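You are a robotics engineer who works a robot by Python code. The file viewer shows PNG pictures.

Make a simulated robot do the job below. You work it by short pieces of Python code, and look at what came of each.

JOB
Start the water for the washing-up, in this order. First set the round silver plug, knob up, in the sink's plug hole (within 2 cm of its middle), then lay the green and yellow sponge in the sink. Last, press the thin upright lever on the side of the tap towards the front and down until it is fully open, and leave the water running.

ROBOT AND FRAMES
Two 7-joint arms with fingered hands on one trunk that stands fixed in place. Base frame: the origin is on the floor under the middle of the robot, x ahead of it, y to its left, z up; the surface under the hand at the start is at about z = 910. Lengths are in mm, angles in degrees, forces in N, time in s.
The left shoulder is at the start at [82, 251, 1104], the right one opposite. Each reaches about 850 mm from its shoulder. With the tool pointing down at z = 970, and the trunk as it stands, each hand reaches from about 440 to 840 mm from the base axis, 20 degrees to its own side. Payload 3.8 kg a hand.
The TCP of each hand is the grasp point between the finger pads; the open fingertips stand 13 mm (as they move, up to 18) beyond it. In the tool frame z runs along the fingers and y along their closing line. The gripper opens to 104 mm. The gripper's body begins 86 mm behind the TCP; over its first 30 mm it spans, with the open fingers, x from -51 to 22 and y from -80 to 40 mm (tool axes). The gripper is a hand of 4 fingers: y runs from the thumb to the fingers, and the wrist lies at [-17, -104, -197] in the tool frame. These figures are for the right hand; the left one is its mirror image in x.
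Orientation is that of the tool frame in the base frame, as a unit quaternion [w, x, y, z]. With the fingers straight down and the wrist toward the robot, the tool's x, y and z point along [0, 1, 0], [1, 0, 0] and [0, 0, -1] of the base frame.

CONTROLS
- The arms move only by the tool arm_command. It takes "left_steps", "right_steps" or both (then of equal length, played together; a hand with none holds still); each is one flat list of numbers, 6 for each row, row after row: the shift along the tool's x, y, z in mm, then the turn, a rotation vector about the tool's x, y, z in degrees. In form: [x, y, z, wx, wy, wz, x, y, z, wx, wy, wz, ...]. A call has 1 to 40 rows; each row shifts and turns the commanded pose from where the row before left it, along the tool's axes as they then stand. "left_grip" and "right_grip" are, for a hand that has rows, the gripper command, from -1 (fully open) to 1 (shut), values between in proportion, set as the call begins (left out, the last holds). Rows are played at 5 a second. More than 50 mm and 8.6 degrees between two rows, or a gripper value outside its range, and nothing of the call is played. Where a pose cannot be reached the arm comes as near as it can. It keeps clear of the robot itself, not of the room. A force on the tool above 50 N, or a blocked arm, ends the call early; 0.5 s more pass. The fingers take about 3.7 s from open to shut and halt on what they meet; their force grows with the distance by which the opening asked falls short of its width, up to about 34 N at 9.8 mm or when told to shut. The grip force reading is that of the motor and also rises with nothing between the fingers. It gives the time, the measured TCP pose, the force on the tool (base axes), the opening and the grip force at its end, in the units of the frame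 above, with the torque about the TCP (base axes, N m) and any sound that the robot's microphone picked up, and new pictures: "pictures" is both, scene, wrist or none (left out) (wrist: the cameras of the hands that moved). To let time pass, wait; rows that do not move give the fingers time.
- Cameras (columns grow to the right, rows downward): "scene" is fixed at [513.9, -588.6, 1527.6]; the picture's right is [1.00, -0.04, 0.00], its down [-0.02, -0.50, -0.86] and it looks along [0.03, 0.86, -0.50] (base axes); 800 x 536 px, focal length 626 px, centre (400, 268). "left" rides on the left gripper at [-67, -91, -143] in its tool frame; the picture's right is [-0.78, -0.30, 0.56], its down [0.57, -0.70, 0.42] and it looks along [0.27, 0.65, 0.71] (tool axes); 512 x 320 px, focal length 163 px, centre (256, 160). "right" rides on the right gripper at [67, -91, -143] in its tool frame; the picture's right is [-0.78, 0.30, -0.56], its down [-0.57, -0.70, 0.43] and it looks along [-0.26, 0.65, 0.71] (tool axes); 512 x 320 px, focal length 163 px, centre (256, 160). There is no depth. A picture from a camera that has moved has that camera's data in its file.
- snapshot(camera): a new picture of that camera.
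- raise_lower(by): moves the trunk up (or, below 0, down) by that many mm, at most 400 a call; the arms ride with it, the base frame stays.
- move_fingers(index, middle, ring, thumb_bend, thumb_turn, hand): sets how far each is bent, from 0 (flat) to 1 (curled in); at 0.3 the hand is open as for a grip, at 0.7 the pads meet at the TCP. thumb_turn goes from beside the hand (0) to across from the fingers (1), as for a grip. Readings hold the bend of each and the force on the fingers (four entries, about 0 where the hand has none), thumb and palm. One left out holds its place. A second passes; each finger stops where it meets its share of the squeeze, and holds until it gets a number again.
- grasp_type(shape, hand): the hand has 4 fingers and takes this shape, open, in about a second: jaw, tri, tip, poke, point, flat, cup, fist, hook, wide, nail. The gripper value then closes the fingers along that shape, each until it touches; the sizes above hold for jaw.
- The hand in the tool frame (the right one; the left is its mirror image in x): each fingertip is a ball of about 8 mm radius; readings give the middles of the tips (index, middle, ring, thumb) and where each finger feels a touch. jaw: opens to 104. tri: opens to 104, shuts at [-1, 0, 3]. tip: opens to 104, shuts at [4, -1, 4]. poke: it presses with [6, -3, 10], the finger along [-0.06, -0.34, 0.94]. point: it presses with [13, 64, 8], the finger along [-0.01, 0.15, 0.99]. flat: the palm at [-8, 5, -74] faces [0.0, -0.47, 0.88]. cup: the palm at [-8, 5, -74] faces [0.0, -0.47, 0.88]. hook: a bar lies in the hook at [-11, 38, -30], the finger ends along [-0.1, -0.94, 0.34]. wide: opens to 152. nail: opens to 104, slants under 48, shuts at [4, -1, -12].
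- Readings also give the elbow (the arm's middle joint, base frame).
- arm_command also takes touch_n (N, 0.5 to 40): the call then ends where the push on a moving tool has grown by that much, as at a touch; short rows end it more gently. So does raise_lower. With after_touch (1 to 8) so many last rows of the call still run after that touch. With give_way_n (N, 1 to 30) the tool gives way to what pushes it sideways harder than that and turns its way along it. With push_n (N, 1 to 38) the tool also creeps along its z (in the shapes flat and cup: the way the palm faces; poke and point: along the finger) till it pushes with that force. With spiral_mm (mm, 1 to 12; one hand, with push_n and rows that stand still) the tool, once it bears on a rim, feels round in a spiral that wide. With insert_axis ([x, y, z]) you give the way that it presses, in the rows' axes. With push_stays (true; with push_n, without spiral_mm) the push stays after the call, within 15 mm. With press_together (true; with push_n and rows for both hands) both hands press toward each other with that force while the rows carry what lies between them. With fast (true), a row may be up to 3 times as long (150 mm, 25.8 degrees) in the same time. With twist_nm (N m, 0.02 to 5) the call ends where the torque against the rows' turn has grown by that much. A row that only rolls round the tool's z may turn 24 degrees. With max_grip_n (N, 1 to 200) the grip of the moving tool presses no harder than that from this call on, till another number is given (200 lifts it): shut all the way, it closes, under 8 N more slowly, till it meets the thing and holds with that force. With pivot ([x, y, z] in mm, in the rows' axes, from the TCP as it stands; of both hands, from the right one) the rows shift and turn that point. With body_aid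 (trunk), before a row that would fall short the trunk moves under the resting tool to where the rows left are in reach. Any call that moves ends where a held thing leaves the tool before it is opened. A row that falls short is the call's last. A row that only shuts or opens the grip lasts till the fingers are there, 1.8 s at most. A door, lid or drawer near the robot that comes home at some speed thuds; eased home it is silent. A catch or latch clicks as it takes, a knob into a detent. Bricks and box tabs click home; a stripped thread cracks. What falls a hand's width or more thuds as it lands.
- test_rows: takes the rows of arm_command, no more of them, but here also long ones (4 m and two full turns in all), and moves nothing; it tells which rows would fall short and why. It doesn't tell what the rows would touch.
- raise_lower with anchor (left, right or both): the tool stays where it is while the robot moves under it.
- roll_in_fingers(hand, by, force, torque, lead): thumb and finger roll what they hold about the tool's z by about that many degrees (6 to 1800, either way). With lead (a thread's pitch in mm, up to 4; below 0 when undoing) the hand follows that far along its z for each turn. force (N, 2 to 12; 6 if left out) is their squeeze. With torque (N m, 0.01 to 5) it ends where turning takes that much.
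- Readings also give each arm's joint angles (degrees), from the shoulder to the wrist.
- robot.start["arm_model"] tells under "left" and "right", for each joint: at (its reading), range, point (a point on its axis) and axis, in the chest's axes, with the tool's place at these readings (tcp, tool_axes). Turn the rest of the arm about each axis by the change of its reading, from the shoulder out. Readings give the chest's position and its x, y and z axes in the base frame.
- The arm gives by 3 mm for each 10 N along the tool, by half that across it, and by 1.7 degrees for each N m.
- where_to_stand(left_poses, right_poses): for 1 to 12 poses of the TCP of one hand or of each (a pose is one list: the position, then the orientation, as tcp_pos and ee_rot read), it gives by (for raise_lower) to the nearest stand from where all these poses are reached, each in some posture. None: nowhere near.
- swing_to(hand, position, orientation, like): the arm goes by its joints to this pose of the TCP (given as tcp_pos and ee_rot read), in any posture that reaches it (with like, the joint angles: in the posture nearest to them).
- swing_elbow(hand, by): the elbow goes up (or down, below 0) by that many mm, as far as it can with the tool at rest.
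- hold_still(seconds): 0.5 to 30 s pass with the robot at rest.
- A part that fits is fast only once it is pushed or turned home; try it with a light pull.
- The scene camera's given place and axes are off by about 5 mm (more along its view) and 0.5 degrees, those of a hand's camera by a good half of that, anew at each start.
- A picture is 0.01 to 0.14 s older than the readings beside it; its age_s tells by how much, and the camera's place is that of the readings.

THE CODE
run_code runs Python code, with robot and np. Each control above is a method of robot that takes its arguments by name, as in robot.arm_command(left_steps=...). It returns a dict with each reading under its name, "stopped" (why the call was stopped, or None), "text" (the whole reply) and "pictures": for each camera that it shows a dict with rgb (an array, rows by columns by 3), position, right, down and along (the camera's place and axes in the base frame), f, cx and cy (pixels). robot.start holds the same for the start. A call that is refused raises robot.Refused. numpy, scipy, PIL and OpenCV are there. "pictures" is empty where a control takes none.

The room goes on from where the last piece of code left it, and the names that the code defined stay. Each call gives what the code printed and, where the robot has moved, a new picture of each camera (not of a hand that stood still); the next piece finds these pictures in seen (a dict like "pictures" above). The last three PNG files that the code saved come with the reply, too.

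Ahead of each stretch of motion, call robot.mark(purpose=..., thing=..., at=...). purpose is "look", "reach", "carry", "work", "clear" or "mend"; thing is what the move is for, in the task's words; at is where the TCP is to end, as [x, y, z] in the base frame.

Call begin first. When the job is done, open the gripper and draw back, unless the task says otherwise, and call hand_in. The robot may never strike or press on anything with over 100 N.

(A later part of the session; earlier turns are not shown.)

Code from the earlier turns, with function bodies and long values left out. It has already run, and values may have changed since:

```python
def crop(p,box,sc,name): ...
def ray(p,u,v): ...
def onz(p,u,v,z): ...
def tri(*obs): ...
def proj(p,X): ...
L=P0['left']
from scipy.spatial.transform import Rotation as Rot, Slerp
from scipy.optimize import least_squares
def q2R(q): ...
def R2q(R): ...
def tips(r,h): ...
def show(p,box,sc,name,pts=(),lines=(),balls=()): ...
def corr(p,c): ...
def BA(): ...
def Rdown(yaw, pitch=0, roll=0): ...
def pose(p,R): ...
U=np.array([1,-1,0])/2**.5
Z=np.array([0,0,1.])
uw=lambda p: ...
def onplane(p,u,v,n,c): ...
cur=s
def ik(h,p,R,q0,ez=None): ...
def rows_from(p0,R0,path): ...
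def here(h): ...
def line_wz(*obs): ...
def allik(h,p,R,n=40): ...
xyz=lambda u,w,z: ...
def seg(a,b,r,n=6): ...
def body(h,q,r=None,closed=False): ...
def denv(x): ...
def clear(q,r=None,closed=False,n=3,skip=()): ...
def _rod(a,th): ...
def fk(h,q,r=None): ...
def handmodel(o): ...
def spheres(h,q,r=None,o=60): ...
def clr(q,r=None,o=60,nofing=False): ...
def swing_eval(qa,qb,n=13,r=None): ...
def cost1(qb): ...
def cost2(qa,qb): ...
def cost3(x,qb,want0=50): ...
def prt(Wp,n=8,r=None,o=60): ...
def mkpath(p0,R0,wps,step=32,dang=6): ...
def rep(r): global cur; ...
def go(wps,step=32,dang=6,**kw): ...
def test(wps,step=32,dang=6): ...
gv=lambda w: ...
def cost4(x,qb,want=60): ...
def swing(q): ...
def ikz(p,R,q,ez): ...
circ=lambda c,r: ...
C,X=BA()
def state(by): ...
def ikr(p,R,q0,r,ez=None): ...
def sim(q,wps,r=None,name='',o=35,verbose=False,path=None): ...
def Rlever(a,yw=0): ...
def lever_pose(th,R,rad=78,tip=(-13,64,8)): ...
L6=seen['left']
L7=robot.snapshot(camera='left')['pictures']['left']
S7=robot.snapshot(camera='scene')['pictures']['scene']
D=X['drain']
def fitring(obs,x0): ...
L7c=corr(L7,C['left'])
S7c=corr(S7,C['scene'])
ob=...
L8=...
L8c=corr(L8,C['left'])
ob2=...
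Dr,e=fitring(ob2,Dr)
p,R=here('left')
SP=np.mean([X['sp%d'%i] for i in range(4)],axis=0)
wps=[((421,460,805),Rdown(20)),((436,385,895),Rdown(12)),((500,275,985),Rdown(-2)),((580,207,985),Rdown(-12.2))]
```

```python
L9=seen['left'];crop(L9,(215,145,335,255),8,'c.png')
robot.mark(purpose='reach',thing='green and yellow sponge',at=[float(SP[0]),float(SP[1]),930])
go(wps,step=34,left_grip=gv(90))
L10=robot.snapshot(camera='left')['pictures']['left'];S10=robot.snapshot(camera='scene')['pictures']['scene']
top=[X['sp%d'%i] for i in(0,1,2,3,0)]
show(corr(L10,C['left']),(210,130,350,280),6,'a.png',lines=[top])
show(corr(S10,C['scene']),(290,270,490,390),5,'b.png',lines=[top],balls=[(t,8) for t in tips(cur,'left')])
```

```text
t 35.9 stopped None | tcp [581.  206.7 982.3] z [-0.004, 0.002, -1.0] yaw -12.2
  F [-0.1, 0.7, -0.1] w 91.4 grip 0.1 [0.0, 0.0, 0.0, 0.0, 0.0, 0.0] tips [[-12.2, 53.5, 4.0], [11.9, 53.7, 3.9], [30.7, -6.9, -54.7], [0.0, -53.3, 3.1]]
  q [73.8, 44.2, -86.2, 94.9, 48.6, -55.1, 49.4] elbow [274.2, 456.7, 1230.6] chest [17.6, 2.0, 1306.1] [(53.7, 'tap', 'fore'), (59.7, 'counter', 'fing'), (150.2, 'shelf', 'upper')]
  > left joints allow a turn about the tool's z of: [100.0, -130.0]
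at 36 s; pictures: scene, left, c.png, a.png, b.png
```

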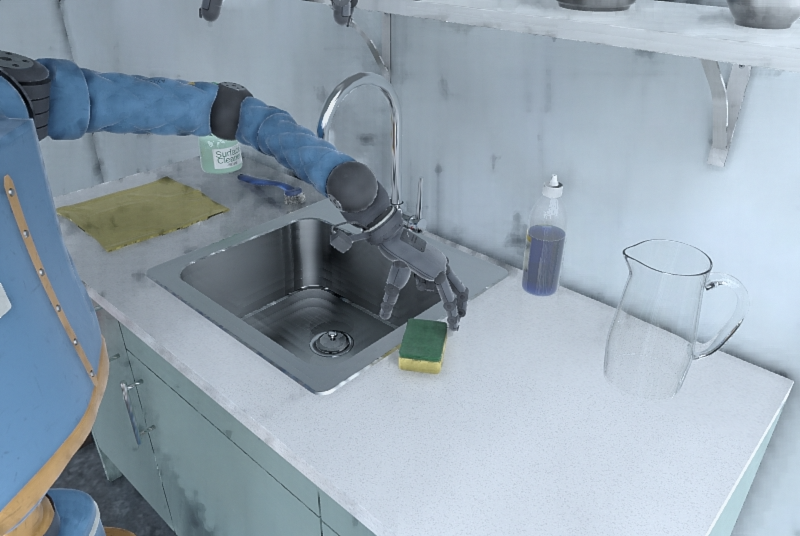

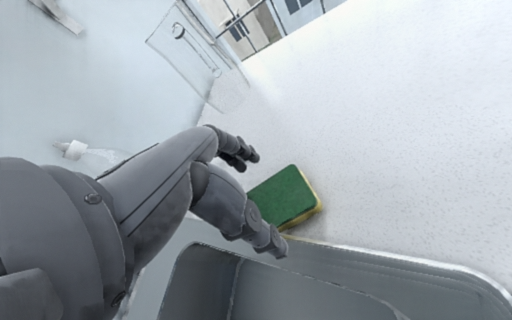

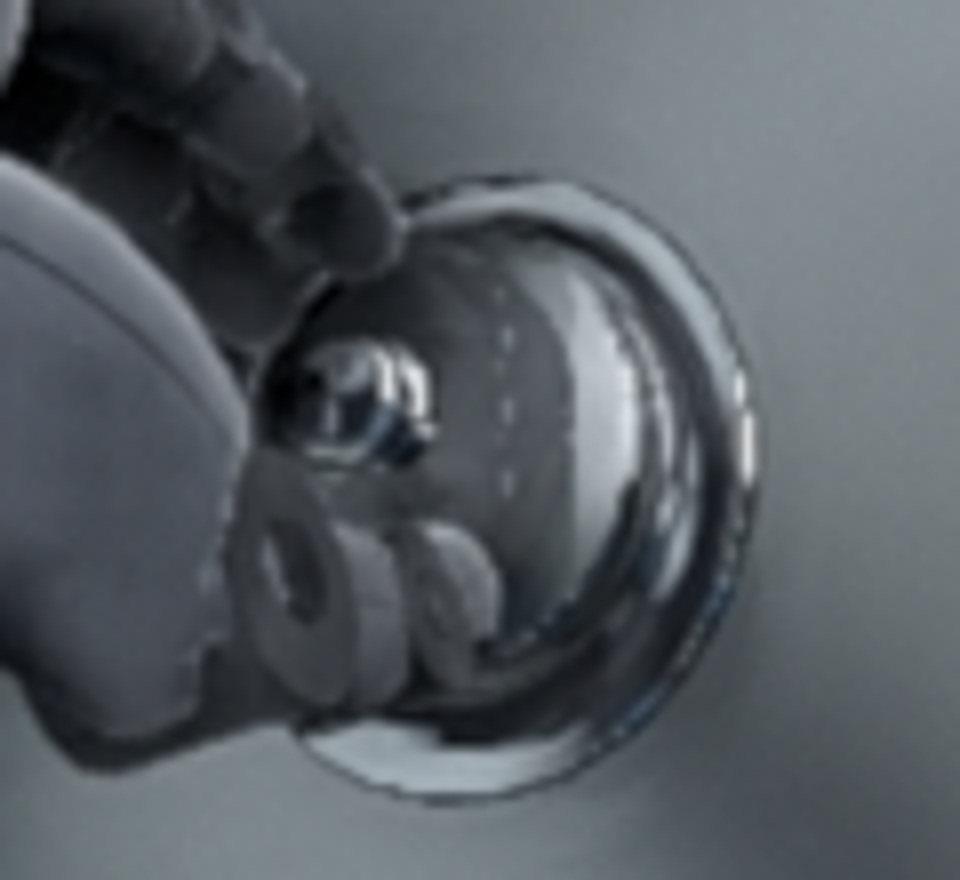

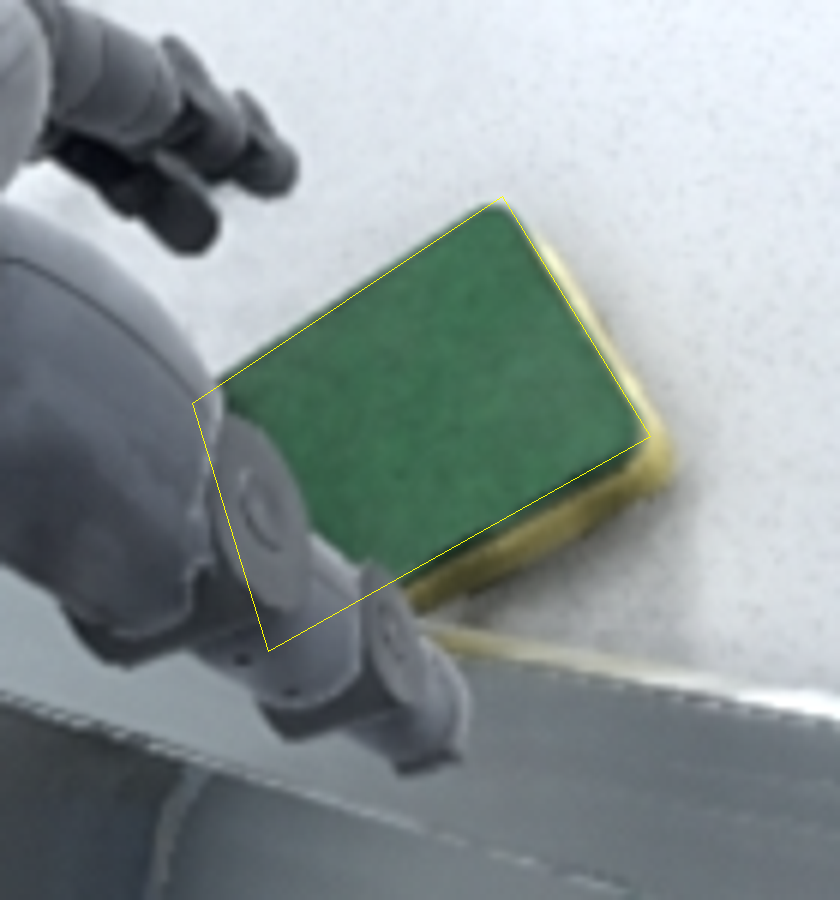

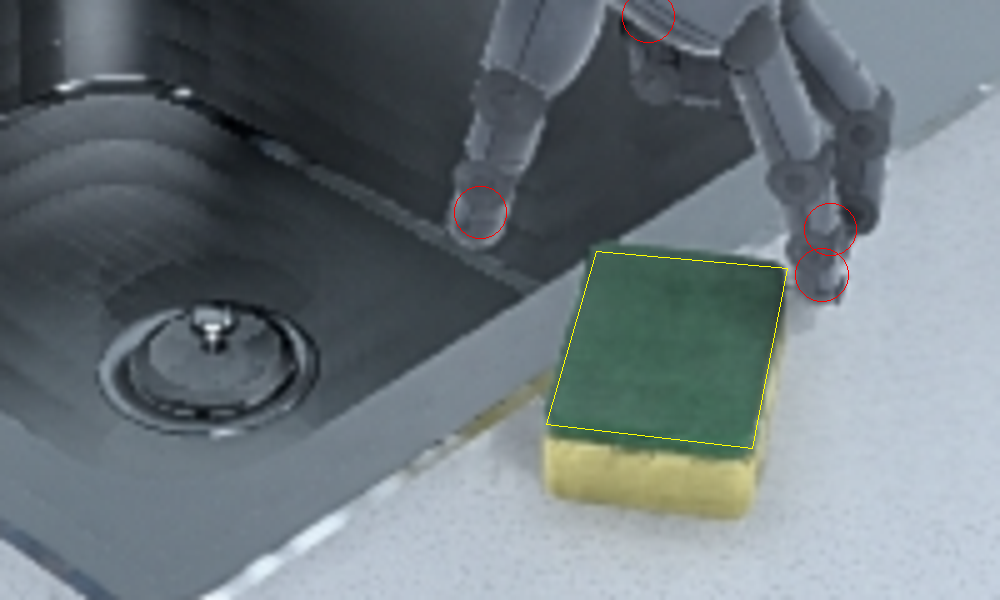

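```python
r=go([((587.5,205.3,955),Rdown(-12.2)),((588.3,205,930),Rdown(-12.2))],step=16)
if r['stopped'] is None and max(r['left_finger forces'])<1:
    r=rep(robot.arm_command(left_steps=[0]*6,left_grip=1,max_grip_n=8))
crop(robot.snapshot(camera='scene')['pictures']['scene'],(360,280,490,390),7,'b.png')
```

```text
t 37.4 stopped None | tcp [589.1 204.5 931.6] z [-0.004, 0.002, -1.0] yaw -12.2
  F [-0.4, -0.4, -0.1] w 91.4 grip 0.0 [0.0, 0.0, 0.1, 0.0, 0.1, 0.0] tips [[-12.2, 53.5, 4.0], [11.9, 53.7, 3.9], [30.7, -6.9, -54.7], [0.0, -53.3, 3.1]]
  q [69.9, 41.2, -88.5, 88.4, 44.8, -49.2, 50.4] elbow [276.0, 442.4, 1207.9] chest [18.4, 1.6, 1306.3] [(8.6, 'counter', 'fing'), (52.7, 'tap', 'fore'), (170.9, 'shelf', 'upper')]
  > left joints allow a turn about the tool's z of: [90.0, -120.0]
t 41.3 stopped None | tcp [588.7 204.6 931.4] z [-0.003, 0.0, -1.0] yaw -12.2
  F [0.2, -1.2, 0.2] w 33.5 grip 8.0 [0.0, 0.1, 0.1, 0.0, 0.0, 0.0] tips [[-7.7, 14.9, 3.6], [11.1, 18.0, 2.7], [29.5, -6.9, -60.1], [1.0, -37.0, 2.5]]
  q [69.8, 41.2, -88.5, 88.6, 44.7, -49.2, 50.5] elbow [276.1, 441.3, 1207.5] chest [18.5, 1.6, 1306.3] [(8.1, 'counter', 'fing'), (53.0, 'tap', 'fore'), (171.3, 'shelf', 'upper')]
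  > left_mean force: [0.65, -0.34, 0.18]
  > left joints allow a turn about the tool's z of: [90.0, -120.0]
at 41 s; pictures: scene, left, b.png
```

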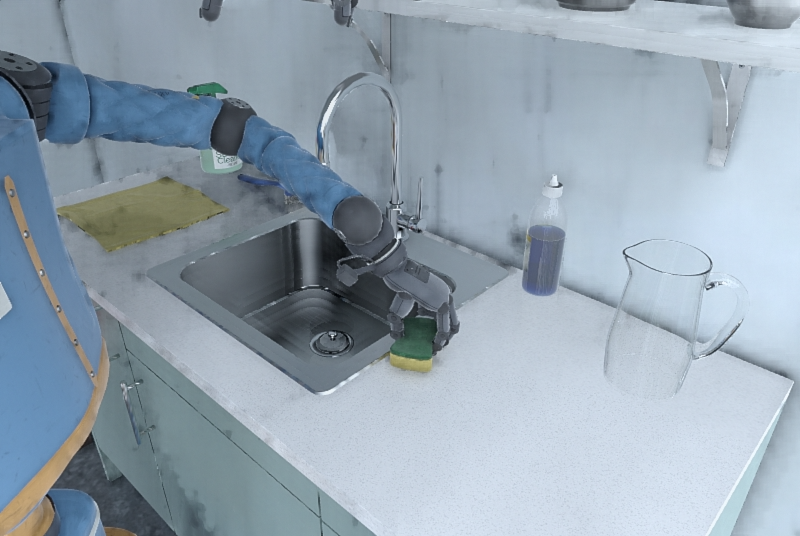

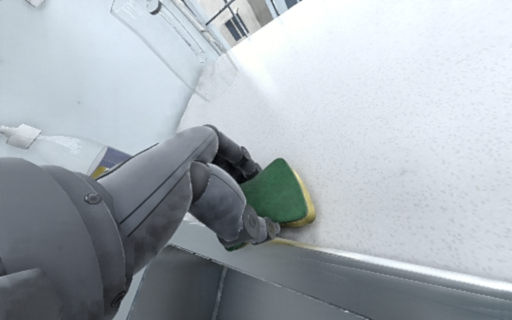

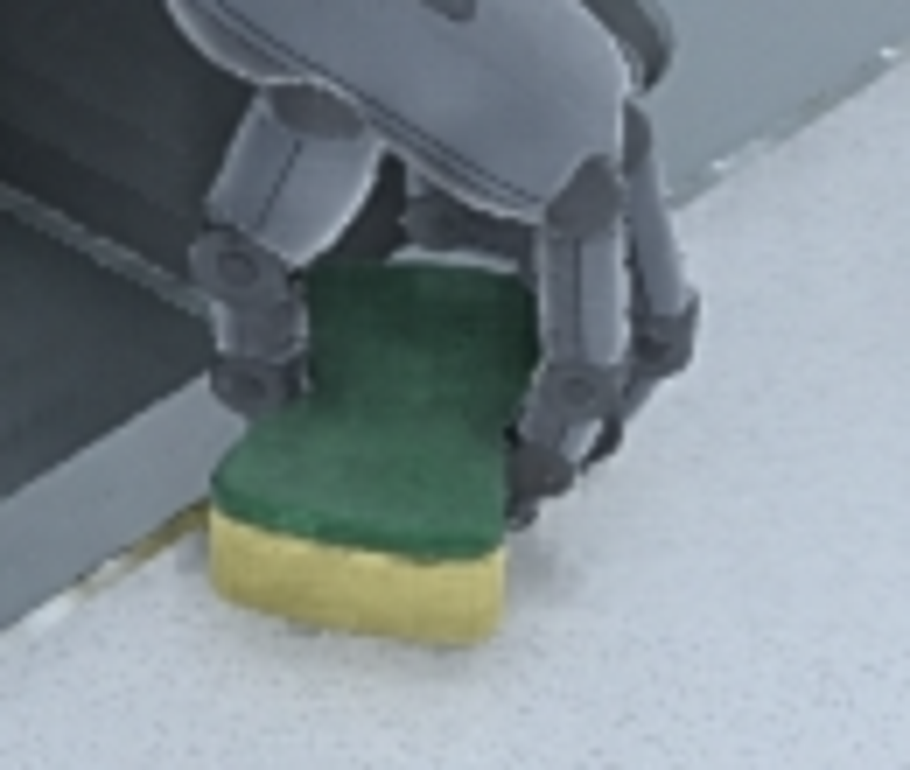

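```python
tg=xyz(90,622,762);print(tg)
wps=[((583,208,965),Rdown(-12)),((535,275,978),Rdown(0)),(xyz(85,580,945),Rdown(14)),(xyz(85,605,870),Rdown(20)),(xyz(90,622,785),Rdown(20))]
sim(np.array(cur['left_joint angles']),wps+[(tg,Rdown(20))])
cor=np.array([[sx*47,-10+sy*33,23] for sx in(-1,0,1) for sy in(-1,1)])
m=[min(denv(p+R@c)['counter'] for c in cor) for p,R in mkpath(*here('left'),wps,step=28)];print(np.array(m))
```

```text
[503.5 376.2 762. ]
   q [ 48.7  49.8 -90.3  79.5  16.  -42.9  92.2] elbow [ 202.3  477.8 1147.5] err 0.0 lim 28 [(45.7, 'counter', 'cam'), (51.0, 'tap', 'fore'), (146.7, 'shelf', 'upper')]
[ 8.2 28.2 36.1 40.9 42.9 41.1 34.1 38.2 46.8 48.8 47.5 45.6 44.4 42.9 36.5 27. ]
at 41 s; pictures: none, as the robot has not moved
```

```python
robot.mark(purpose='carry',thing='green and yellow sponge',at=[float(a) for a in tg])
r=go(wps,step=28)
if r['stopped'] is None and r['left_width']>20:
    r=go([((tg[0],tg[1],760),Rdown(20))],step=6,touch_n=2.5)
crop(robot.snapshot(camera='left')['pictures']['left'],(180,110,380,290),5,'a.png')
```

```text
t 43.6 stopped stopped in row 9 (left hand): the held thing left the tool; the commanded pose is now the measured one | tcp [477.1 341.7 950. ] z [0.005, -0.007, -1.0] yaw 12.3
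  F [0.0, 0.0, 0.4] w 0.0 grip 0.1 [0.0, 0.0, 0.1, 0.1, 0.0, 0.0] tips [[-7.5, -0.3, 3.5], [10.2, 2.3, 3.2], [29.8, -6.5, -55.4], [-0.2, -14.5, 3.0]]
  q [63.3, 67.8, -85.8, 116.3, 32.0, -61.5, 77.7] elbow [165.0, 536.8, 1235.7] chest [17.6, 1.2, 1306.3] [(50.3, 'counter', 'fing'), (65.5, 'tap', 'fore'), (156.6, 'shelf', 'upper')]
  > left joints allow a turn about the tool's z of: [40.0, -120.0]
  > stopped in row 9 (left hand): the held thing left the tool; the commanded pose is now the measured one
at 44 s; pictures: scene, left, a.png
```

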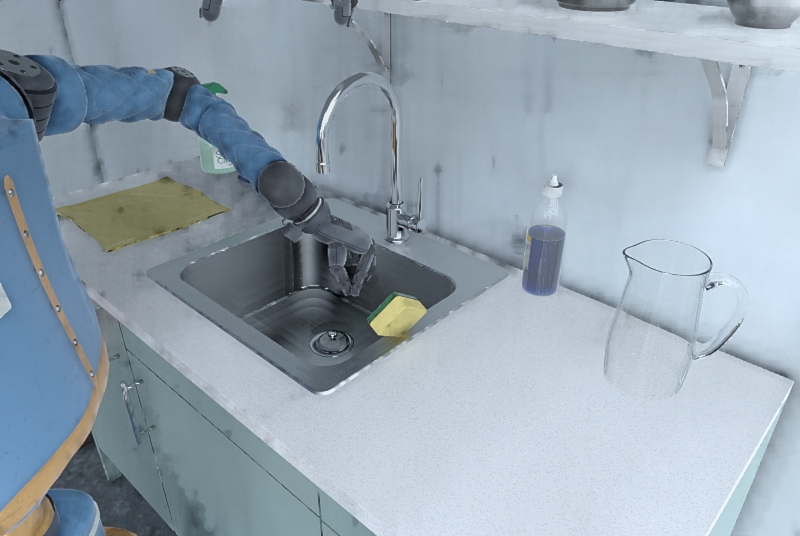

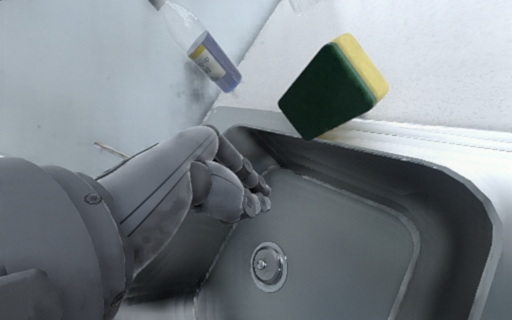

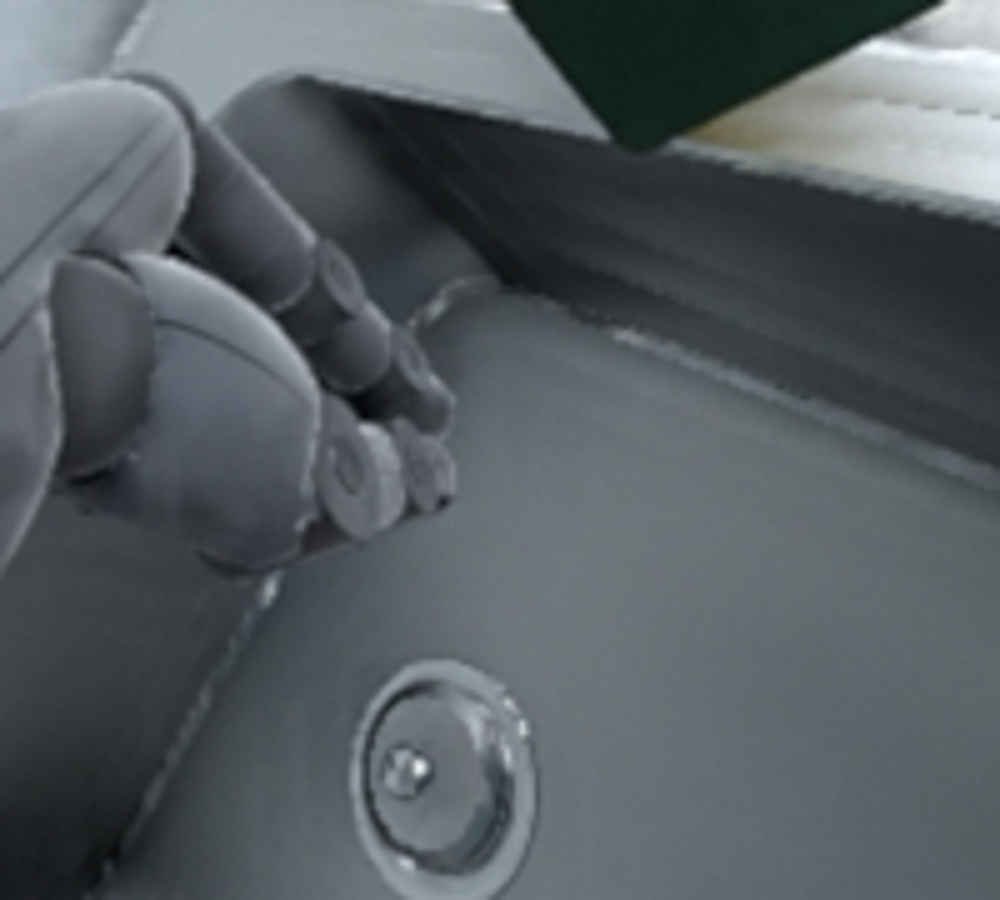

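```python
Sa=seen['scene'];La=seen['left']
robot.mark(purpose='mend',thing='green and yellow sponge',at=[float(a) for a in cur['left_tcp_pos']])
rep(robot.hold_still(seconds=0.6))
S11=robot.snapshot(camera='scene')['pictures']['scene'];L11=robot.snapshot(camera='left')['pictures']['left'];R11=robot.snapshot(camera='right')['pictures']['right']
crop(S11,(300,240,480,390),5,'a.png');crop(R11,(0,60,260,260),4,'b.png')
```

```text
t 45.7 stopped None | tcp [477.  341.4 950.1] z [0.002, -0.004, -1.0] yaw 12.3
  F [0.1, -0.6, 0.0] w 0.0 grip 3.2 [0.1, 0.0, 0.0, 0.1, 0.0, 0.0] tips [[-7.7, 1.3, 3.8], [11.0, 3.0, 3.9], [29.8, -6.5, -55.4], [1.8, -10.2, 3.3]]
  q [63.3, 67.8, -85.9, 116.3, 32.1, -61.6, 77.6] elbow [165.8, 540.2, 1236.2] chest [17.7, 1.2, 1306.3] [(50.3, 'counter', 'fing'), (65.6, 'tap', 'fore'), (156.6, 'shelf', 'upper')]
  > left_mean force: [-0.36, 0.08, -0.2]
at 47 s; pictures: scene, a.png, b.png
```

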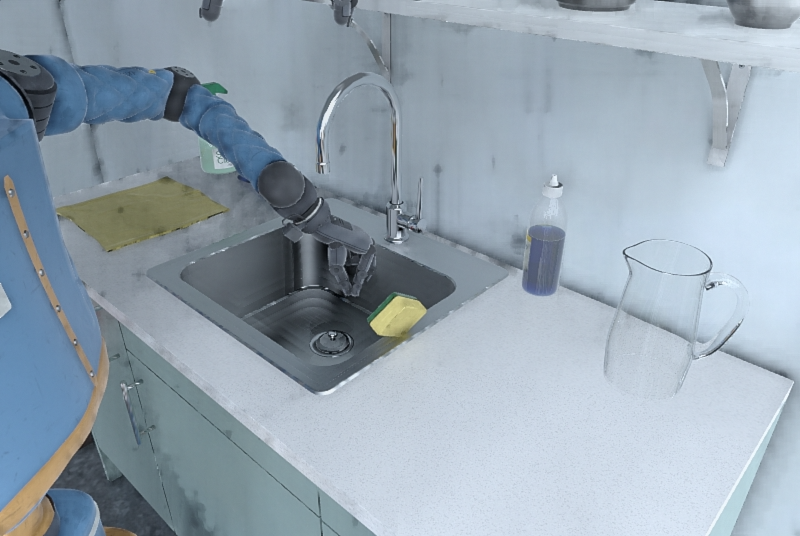

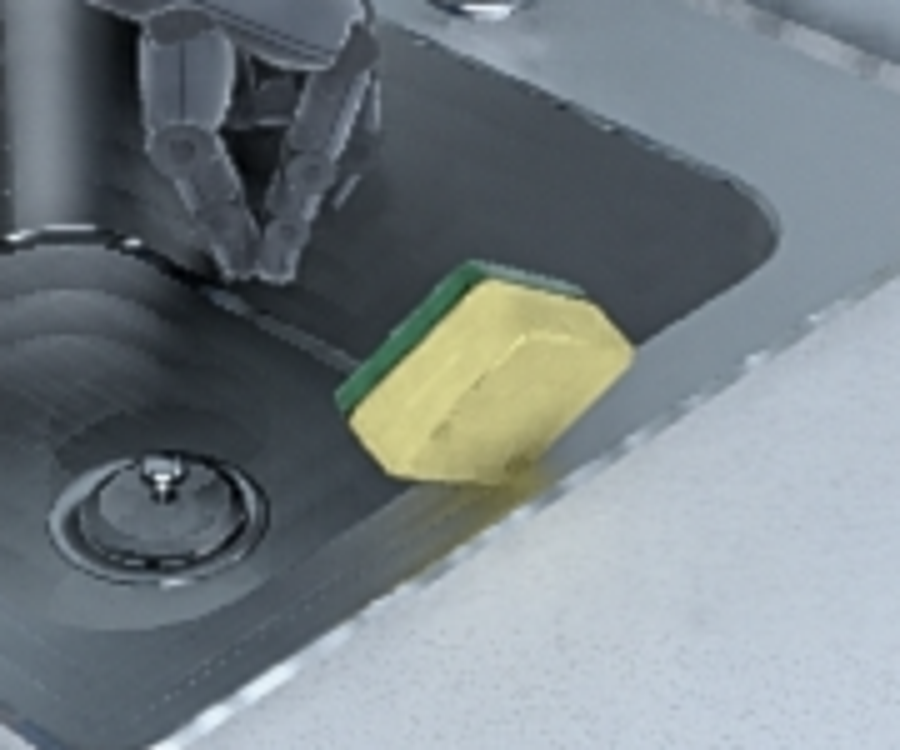

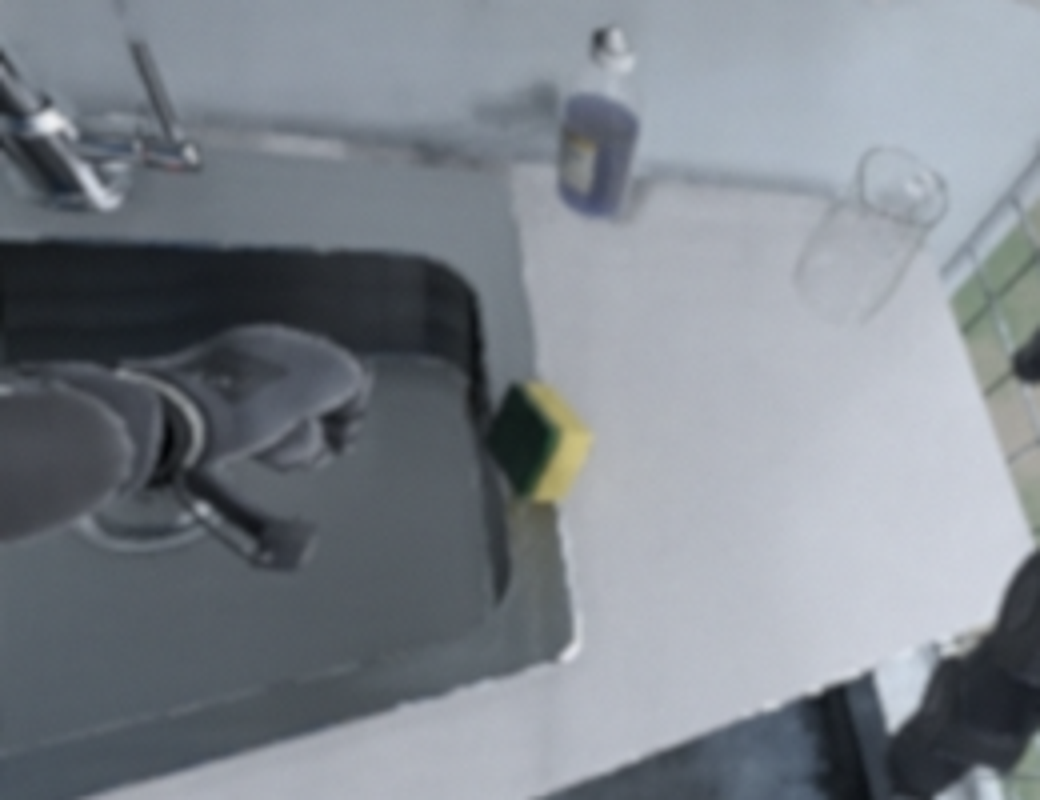

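```python
S11c=corr(S11,C['scene']);L11c=corr(L11,C['left']);R11c=corr(R11,C['right'])
co=dict(A=[(S11c,394.8,292),(R11c,139.5,169.25),(L11c,331,41)],B=[(S11c,366.8,319.6),(R11c,131.75,185.75),(L11c,377,103)],G=[(S11c,416.4,297.6),(R11c,130,155),(L11c,279,104)],H=[(R11c,121.5,170),(L11c,306,141)],
 F=[(S11c,405,307),(R11c,148.5,169.5),(L11c,348,32)],C=[(S11c,379,335.4),(R11c,141.25,185.75),(L11c,389,88)],E=[(S11c,427.2,310.2),(R11c,137,155.5)],D=[(S11c,402,337.4)])
for k,v in co.items():
    if len(v)>1: t=tri(*v);print(k,t,uw(t[0]))
sg=dict(A=(1,1,1),B=(-1,1,1),G=(1,-1,1),H=(-1,-1,1),F=(1,1,-1),C=(-1,1,-1),E=(1,-1,-1),D=(-1,-1,-1))
def f(x):
    R=Rot.from_rotvec(x[3:6]).as_matrix()
    return np.concatenate([proj(p,x[:3]+R@(np.array(sg[k])*x[6:9]))-(u,v) for k in co for p,u,v in co[k]])
o=min([least_squares(f,[540,240,960,*Rot.random(random_state=i).as_rotvec(),46,31,14]) for i in range(10)],key=lambda o:o.cost)
xs=o.x;Rs=Rot.from_rotvec(xs[3:6]).as_matrix();print(o.cost,xs[:3],uw(xs[:3]),xs[6:]);print(Rs.T.round(3).tolist())
CO={k:xs[:3]+Rs@(np.array(sg[k])*xs[6:9]) for k in sg}
for k in CO: print(k,CO[k],uw(CO[k]))
print('change',np.abs(Sa['rgb'][285:345,360:435].astype(int)-S11['rgb'][285:345,360:435]).mean(),np.abs(Sa['rgb'][385:445,360:435].astype(int)-S11['rgb'][385:445,360:435]).mean())
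ed=[[CO[a] for a in e] for e in('ABHGA','FCDEF','AF','BC','HD','GE')]
show(L11c,(260,15,410,165),6,'a.png',lines=ed);show(S11c,(350,275,445,355),10,'b.png',lines=ed);crop(La,(260,15,410,165),6,'c.png')
```

```text
A (array([ 541.3,  220.3, 1013.5]), [1.8, 2.1, 1.0]) [ 227.   538.5 1013.5]
B (array([499.2, 210.3, 971.9]), [0.4, 1.4, 1.2]) [204.3 501.7 971.9]
G (array([581.1, 284.7, 960.8]), [1.6, 2.6, 2.0]) [209.6 612.2 960.8]
H (array([541.1, 277.8, 914.9]), [0.9, 0.9]) [186.2 579.  914.9]
F (array([ 558. ,  202.3, 1000.3]), [1.0, 0.5, 1.1]) [ 251.5  537.6 1000.3]
C (array([517.9, 191.5, 956.8]), [1.0, 1.5, 2.5]) [230.8 501.6 956.8]
E (array([598.5, 271. , 947. ]), [1.3, 1.3]) [231.6 614.8 947. ]
13.668835396694535 [549.  239.3 959. ] [219.  557.4 959. ] [ 30.   45.9 -13.8]
[[0.686, 0.17, 0.707], [-0.413, -0.709, 0.572], [0.599, -0.684, -0.416]]
A [ 542.4  221.3 1012.2] [ 227.   540.  1012.2]
B [501.2 211.1 969.8] [205.2 503.7 969.8]
G [580.3 286.4 959.7] [207.8 612.9 959.7]
H [539.2 276.2 917.3] [185.9 576.6 917.3]
F [ 558.9  202.4 1000.8] [ 252.1  538.3 1000.8]
C [517.7 192.2 958.4] [230.2 502.  958.4]
E [596.8 267.5 948.2] [232.8 611.2 948.2]
D [555.7 257.3 905.8] [211.  574.9 905.8]
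change 1.6393333333333333 0.7884444444444444
at 47 s; pictures: a.png, b.png, c.png
```

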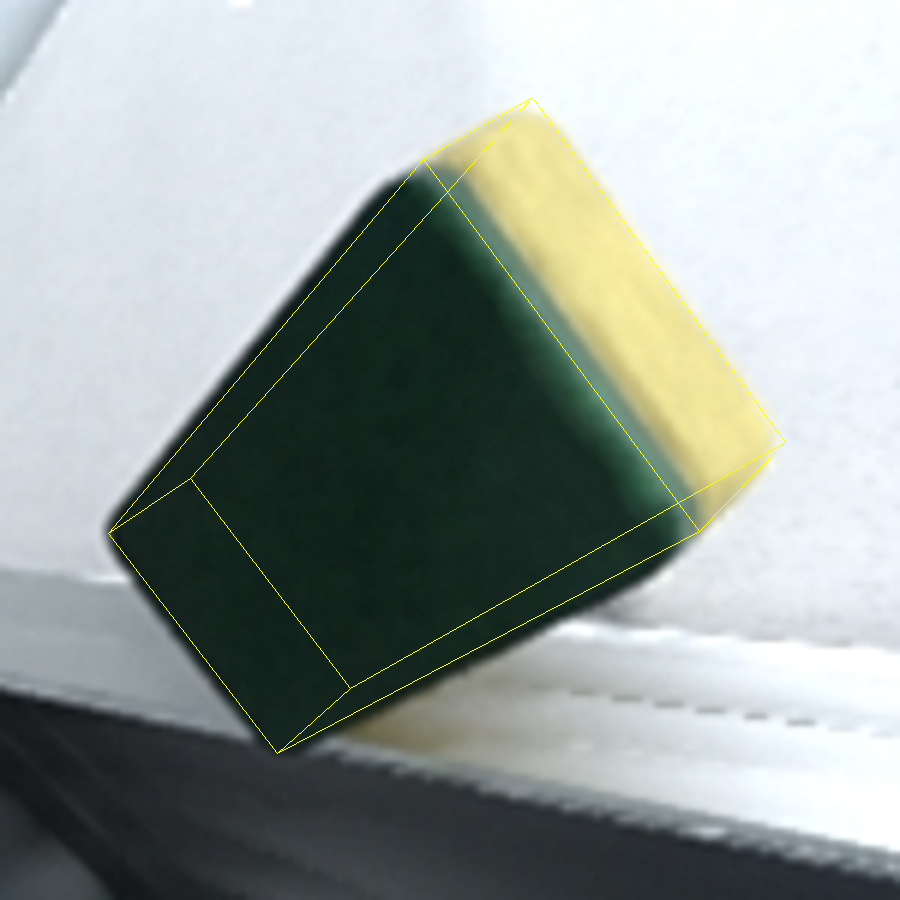

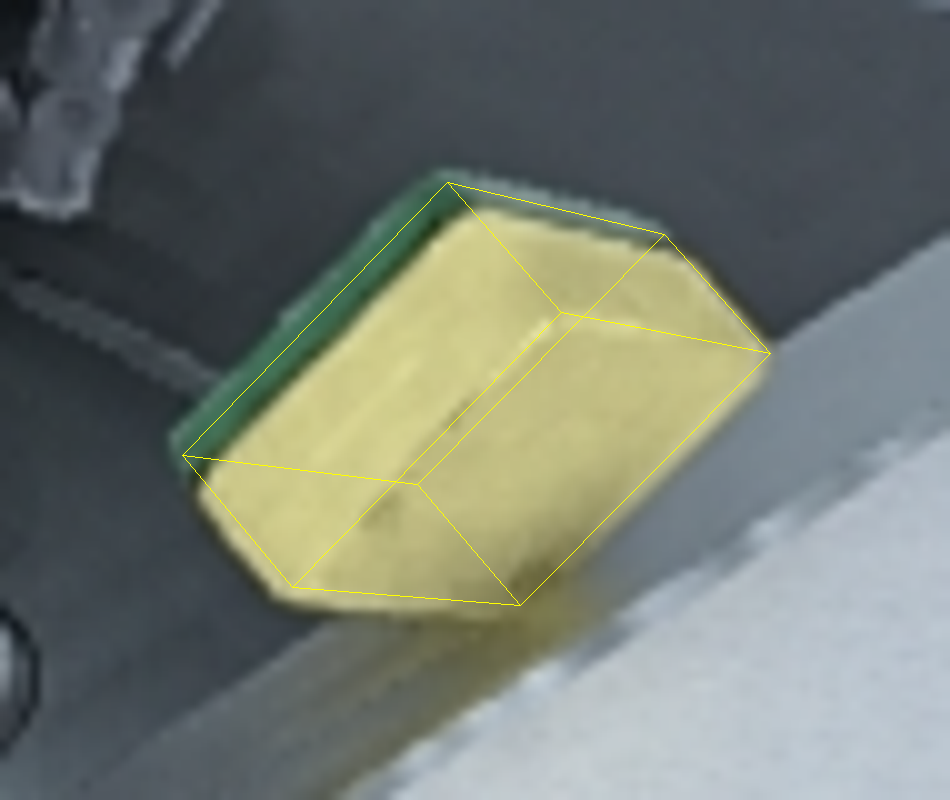

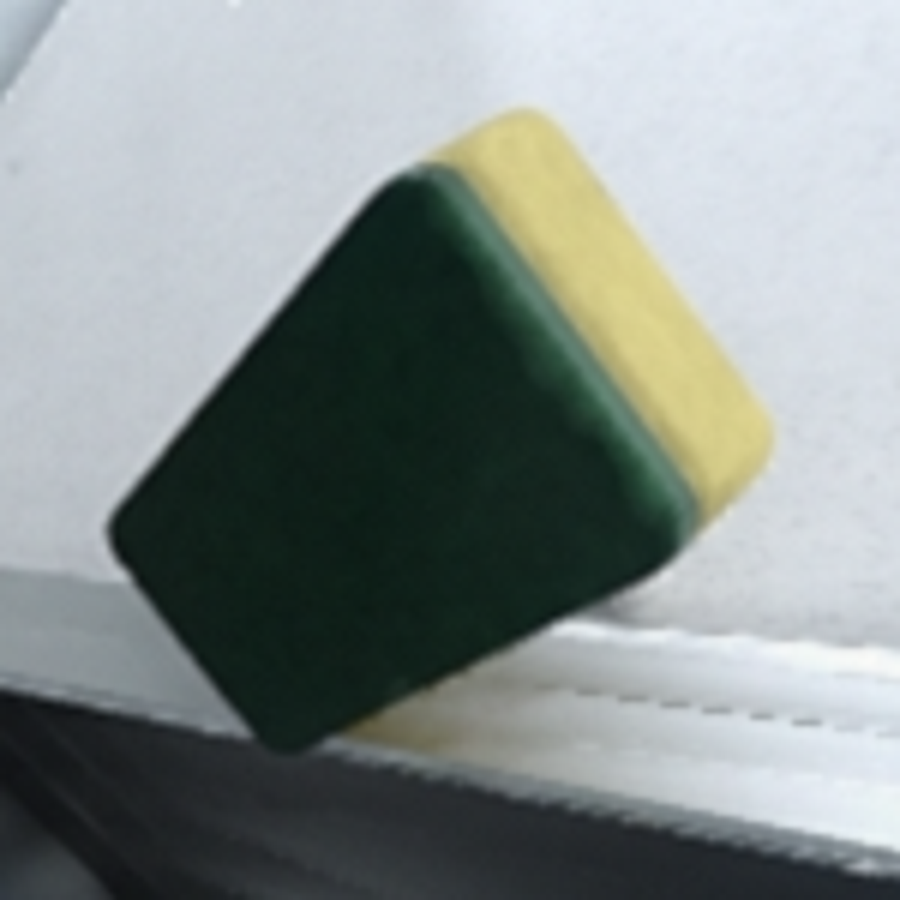

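```python
Rg=Rdown(-47,-19);g=xyz(212,565,943);up=U*.416+Z*.909
wps=[(xyz(115,577,1020),Rdown(-8,-3)),(xyz(190,570,1060),Rdown(-36,-12)),(g+up*108-U*10,Rg),(g+up*75,Rg)]
sim(np.array(cur['left_joint angles']),wps+[(g,Rg),(g+U*45+Z*5,Rg)])
def dbox(Xs): return np.linalg.norm(np.maximum(np.abs((Xs-xs[:3])@Rs)-np.abs(xs[6:9])-1,0),axis=1)
H,hr,hn=handmodel(40)
for p,R in mkpath(*here('left'),wps+[(g,Rg)],step=28):
    d=dbox(p+(H*[-1,1,1])@R.T)-hr;print(uw(p),d.min().round(1),hn[d.argmin()])
test(wps+[(g,Rg)])
```

```text
q [ 75.1  31.8 -85.1  65.6  82.9 -62.8 -14.2] elbow [ 311.7  395.1 1223.8] err 0.0 lim 27 [(34.4, 'tap', 'fore'), (75.5, 'counter', 'palm'), (79.3, 'shelf', 'fore')]
[ 96.6 578.6 958.4] 60.0 fing
[ 99.1 578.4 975.5] 61.9 fing
[104.3 578.  996.1] 63.4 fing
[ 110.9  577.4 1012.9] 62.2 fing
[ 118.7  576.7 1025. ] 59.0 fing
[ 129.3  575.7 1036. ] 54.2 fing
[ 142.7  574.4 1045.8] 48.3 fing
[ 158.3  572.9 1053.7] 42.2 fing
[ 175.7  571.3 1058.7] 36.7 fing
[ 194.9  569.6 1059.8] 33.0 fing
[ 226.   566.8 1053.8] 34.5 fing
[ 246.7  565.  1042.4] 32.4 fing
[ 244.3  565.  1017.9] 21.0 fing
[238.3 565.  992.4] 10.6 fing
[227.9 565.  968.3] 10.0 fing
[217.5 565.  950.9] 4.6 palm
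[212. 565. 943.] -3.0 palm
every row is in reach
left fingertips at the last pose, as now bent (base frame): [[543.0, 245.0, 939.0], [558.0, 256.0, 938.0], [579.0, 260.0, 999.0], [542.0, 258.0, 943.0]]
at 50 s; pictures: scene
```

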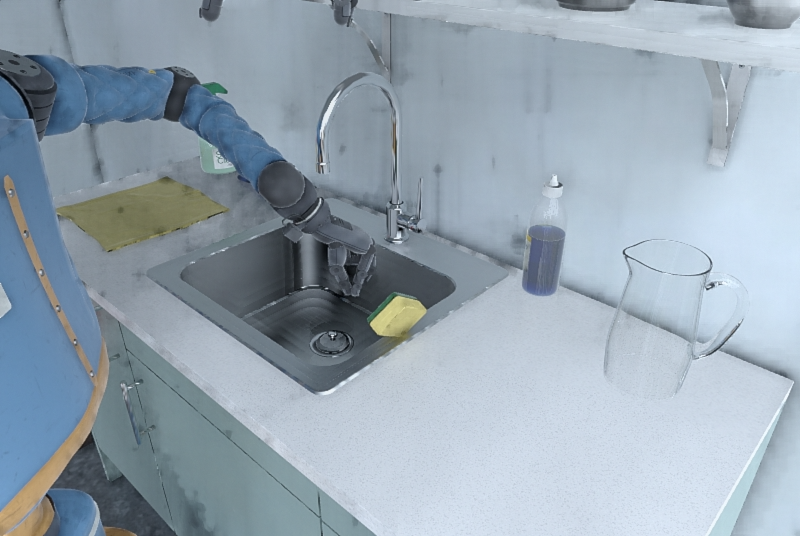

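```python
wps=[(xyz(120,555,1015),Rdown(-5,0)),(xyz(200,552,1058),Rdown(-33,-8)),(g+up*108-U*6,Rg),(g+up*72,Rg)]
q=np.array(cur['left_joint angles']);mn=999
for pp,RR in mkpath(*here('left'),wps+[(g,Rg)]):
    q,e=ikr(pp,RR,q,cur);c=[a for a in clr(q,nofing=True) if a[1]=='tap'][0][0];mn=min(mn,c);print(c,end=' ')
if mn>30:
    robot.mark(purpose='mend',thing='green and yellow sponge',at=[float(a) for a in g])
    rep(robot.grasp_type(shape='jaw',hand='left'))
    go(wps,step=30,left_grip=gv(62))
    S12=robot.snapshot(camera='scene')['pictures']['scene'];L12=robot.snapshot(camera='left')['pictures']['left']
    show(corr(L12,C['left']),(190,110,360,280),5,'a.png',lines=ed);show(corr(S12,C['scene']),(340,235,480,355),7,'b.png',lines=ed)
```

```text
62.6 64.0 65.8 68.5 68.1 66.2 60.9 57.4 52.8 51.2 52.1 58.2 58.5 47.9 39.8 35.1 33.0 t 51.4 stopped None | tcp [477.  341.5 950. ] z [0.002, -0.004, -1.0] yaw 12.3
  F [-0.2, -0.2, -0.4] w 100.3 grip 0.1 [0.1, 0.0, 0.0, 0.0, 0.0, 0.1] tips [[-11.7, 57.0, 3.3], [11.4, 54.6, 4.8], [34.3, 54.2, 1.7], [-0.3, -59.2, 2.5]]
  q [63.3, 67.8, -85.9, 116.3, 32.1, -61.6, 77.6] elbow [165.8, 540.2, 1236.2] chest [17.7, 1.2, 1306.3] [(50.3, 'counter', 'fing'), (65.6, 'tap', 'fore'), (156.6, 'shelf', 'upper')]
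t 54.8 stopped None | tcp [ 568.2  229.9 1006.8] z [-0.22, 0.235, -0.947] yaw -46.8
  F [-0.1, -0.1, -0.4] w 62.6 grip 0.1 [0.0, 0.0, 0.0, 0.0, 0.1, 0.1] tips [[-10.5, 38.4, 3.9], [11.1, 39.0, 4.1], [32.9, 38.4, 0.3], [0.7, -39.3, 3.4]]
  q [80.3, 37.8, -84.0, 76.0, 84.0, -68.5, -9.6] elbow [301.6, 426.0, 1252.3] chest [18.6, -0.3, 1307.8] [(52.1, 'tap', 'fore'), (69.0, 'counter', 'fing'), (116.7, 'shelf', 'fore')]
  > left joints allow a turn about the tool's z of: [50.0, -150.0]
at 55 s; pictures: scene, left, a.png, b.png
```

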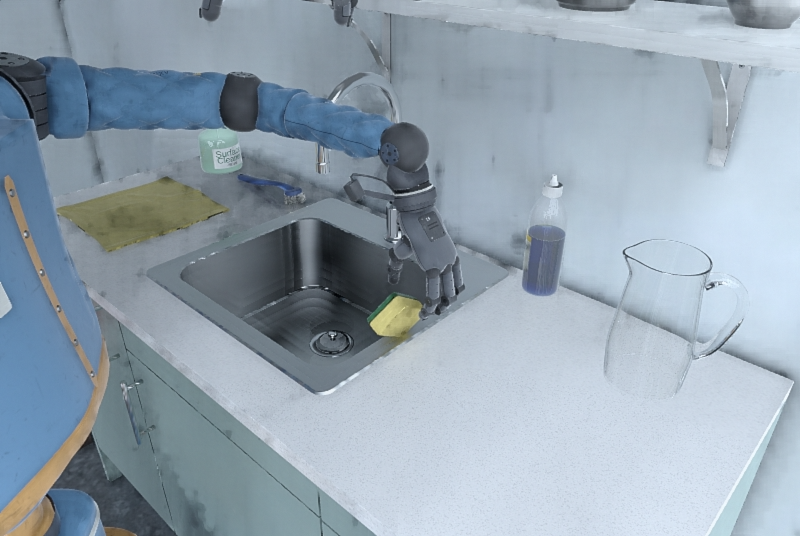

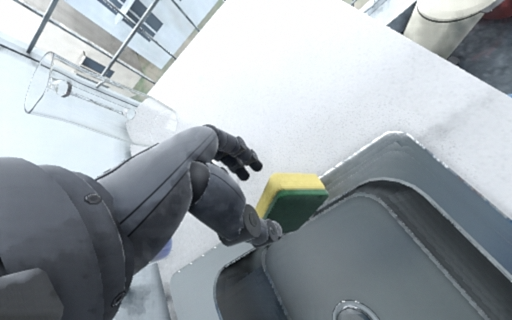

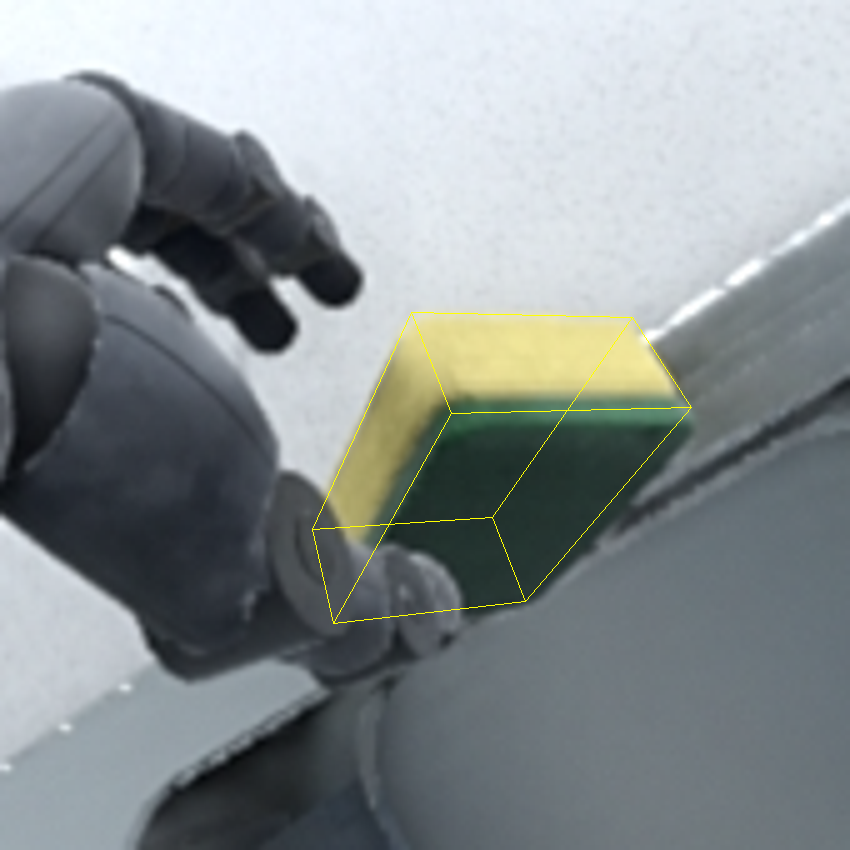

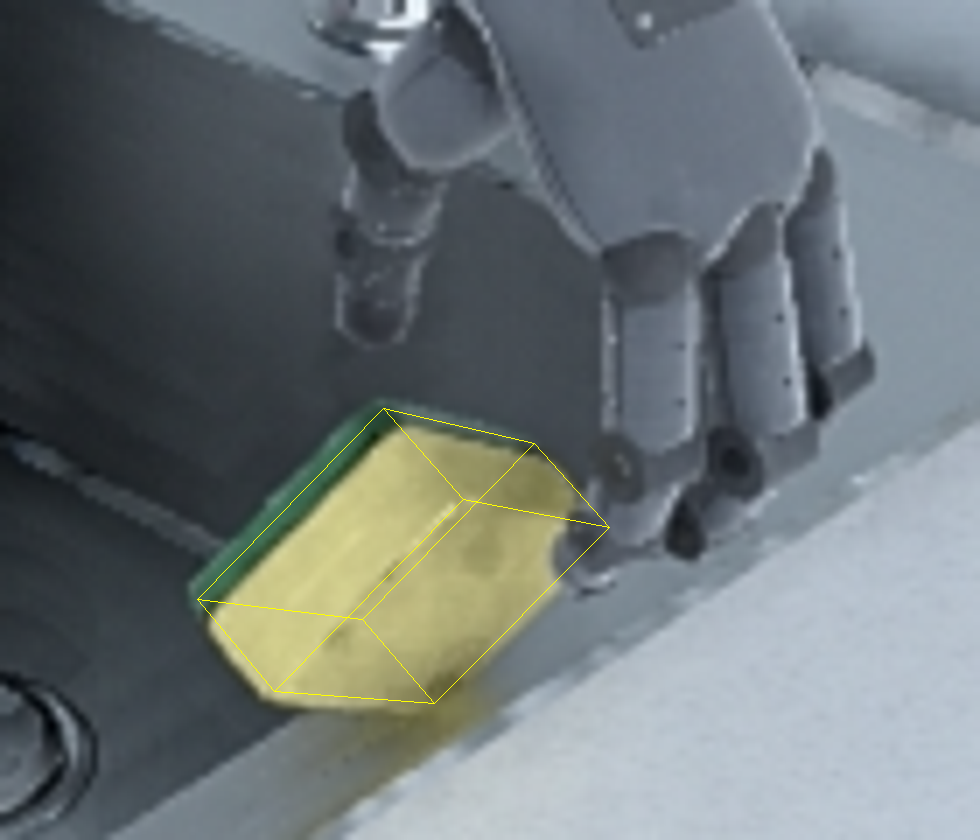

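```python
g=xyz(212,564,944.5)
r=go([(g,Rg)],step=15)
if r['stopped'] is None:
    r=rep(robot.arm_command(left_steps=[0]*6,left_grip=gv(11),max_grip_n=12))
S13=robot.snapshot(camera='scene')['pictures']['scene'];L13=robot.snapshot(camera='left')['pictures']['left']
crop(L13,(190,90,380,280),5,'a.png');crop(S13,(340,255,470,365),8,'b.png')
```

```text
t 56.5 stopped None | tcp [550.3 248.5 945.2] z [-0.22, 0.235, -0.947] yaw -46.8
  F [0.9, 0.0, -1.0] w 62.6 grip 0.1 [0.0, 0.0, 0.0, 0.1, 0.0, 0.0] tips [[-10.5, 38.4, 3.9], [11.1, 39.0, 4.1], [32.9, 38.4, 0.3], [0.7, -39.3, 3.4]]
  q [74.6, 40.6, -86.4, 77.3, 81.8, -61.5, -10.6] elbow [284.6, 435.9, 1227.0] chest [18.4, -0.1, 1307.9] [(6.9, 'counter', 'fing'), (35.3, 'tap', 'fore'), (151.4, 'shelf', 'upper')]
  > left joints allow a turn about the tool's z of: [50.0, -150.0]
t 58.2 stopped None | tcp [550.6 248.  945.4] z [-0.22, 0.235, -0.947] yaw -46.8
  F [0.4, 0.0, 0.2] w 12.6 grip 9.7 [0.1, 0.0, 0.0, 0.0, 0.1, 0.0] tips [[-8.9, 10.7, 3.5], [10.9, 10.8, 3.8], [29.5, 9.3, 1.2], [-0.9, -17.0, 2.5]]
  q [74.6, 40.5, -86.4, 77.3, 81.8, -61.5, -10.6] elbow [287.5, 439.2, 1226.0] chest [18.5, -0.2, 1307.9] [(6.9, 'counter', 'fing'), (35.7, 'tap', 'fore'), (151.6, 'shelf', 'upper')]
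  > left_mean force: [0.05, -0.17, -0.02]
  > left joints allow a turn about the tool's z of: [50.0, -150.0]
at 59 s; pictures: scene, left, a.png, b.png
```

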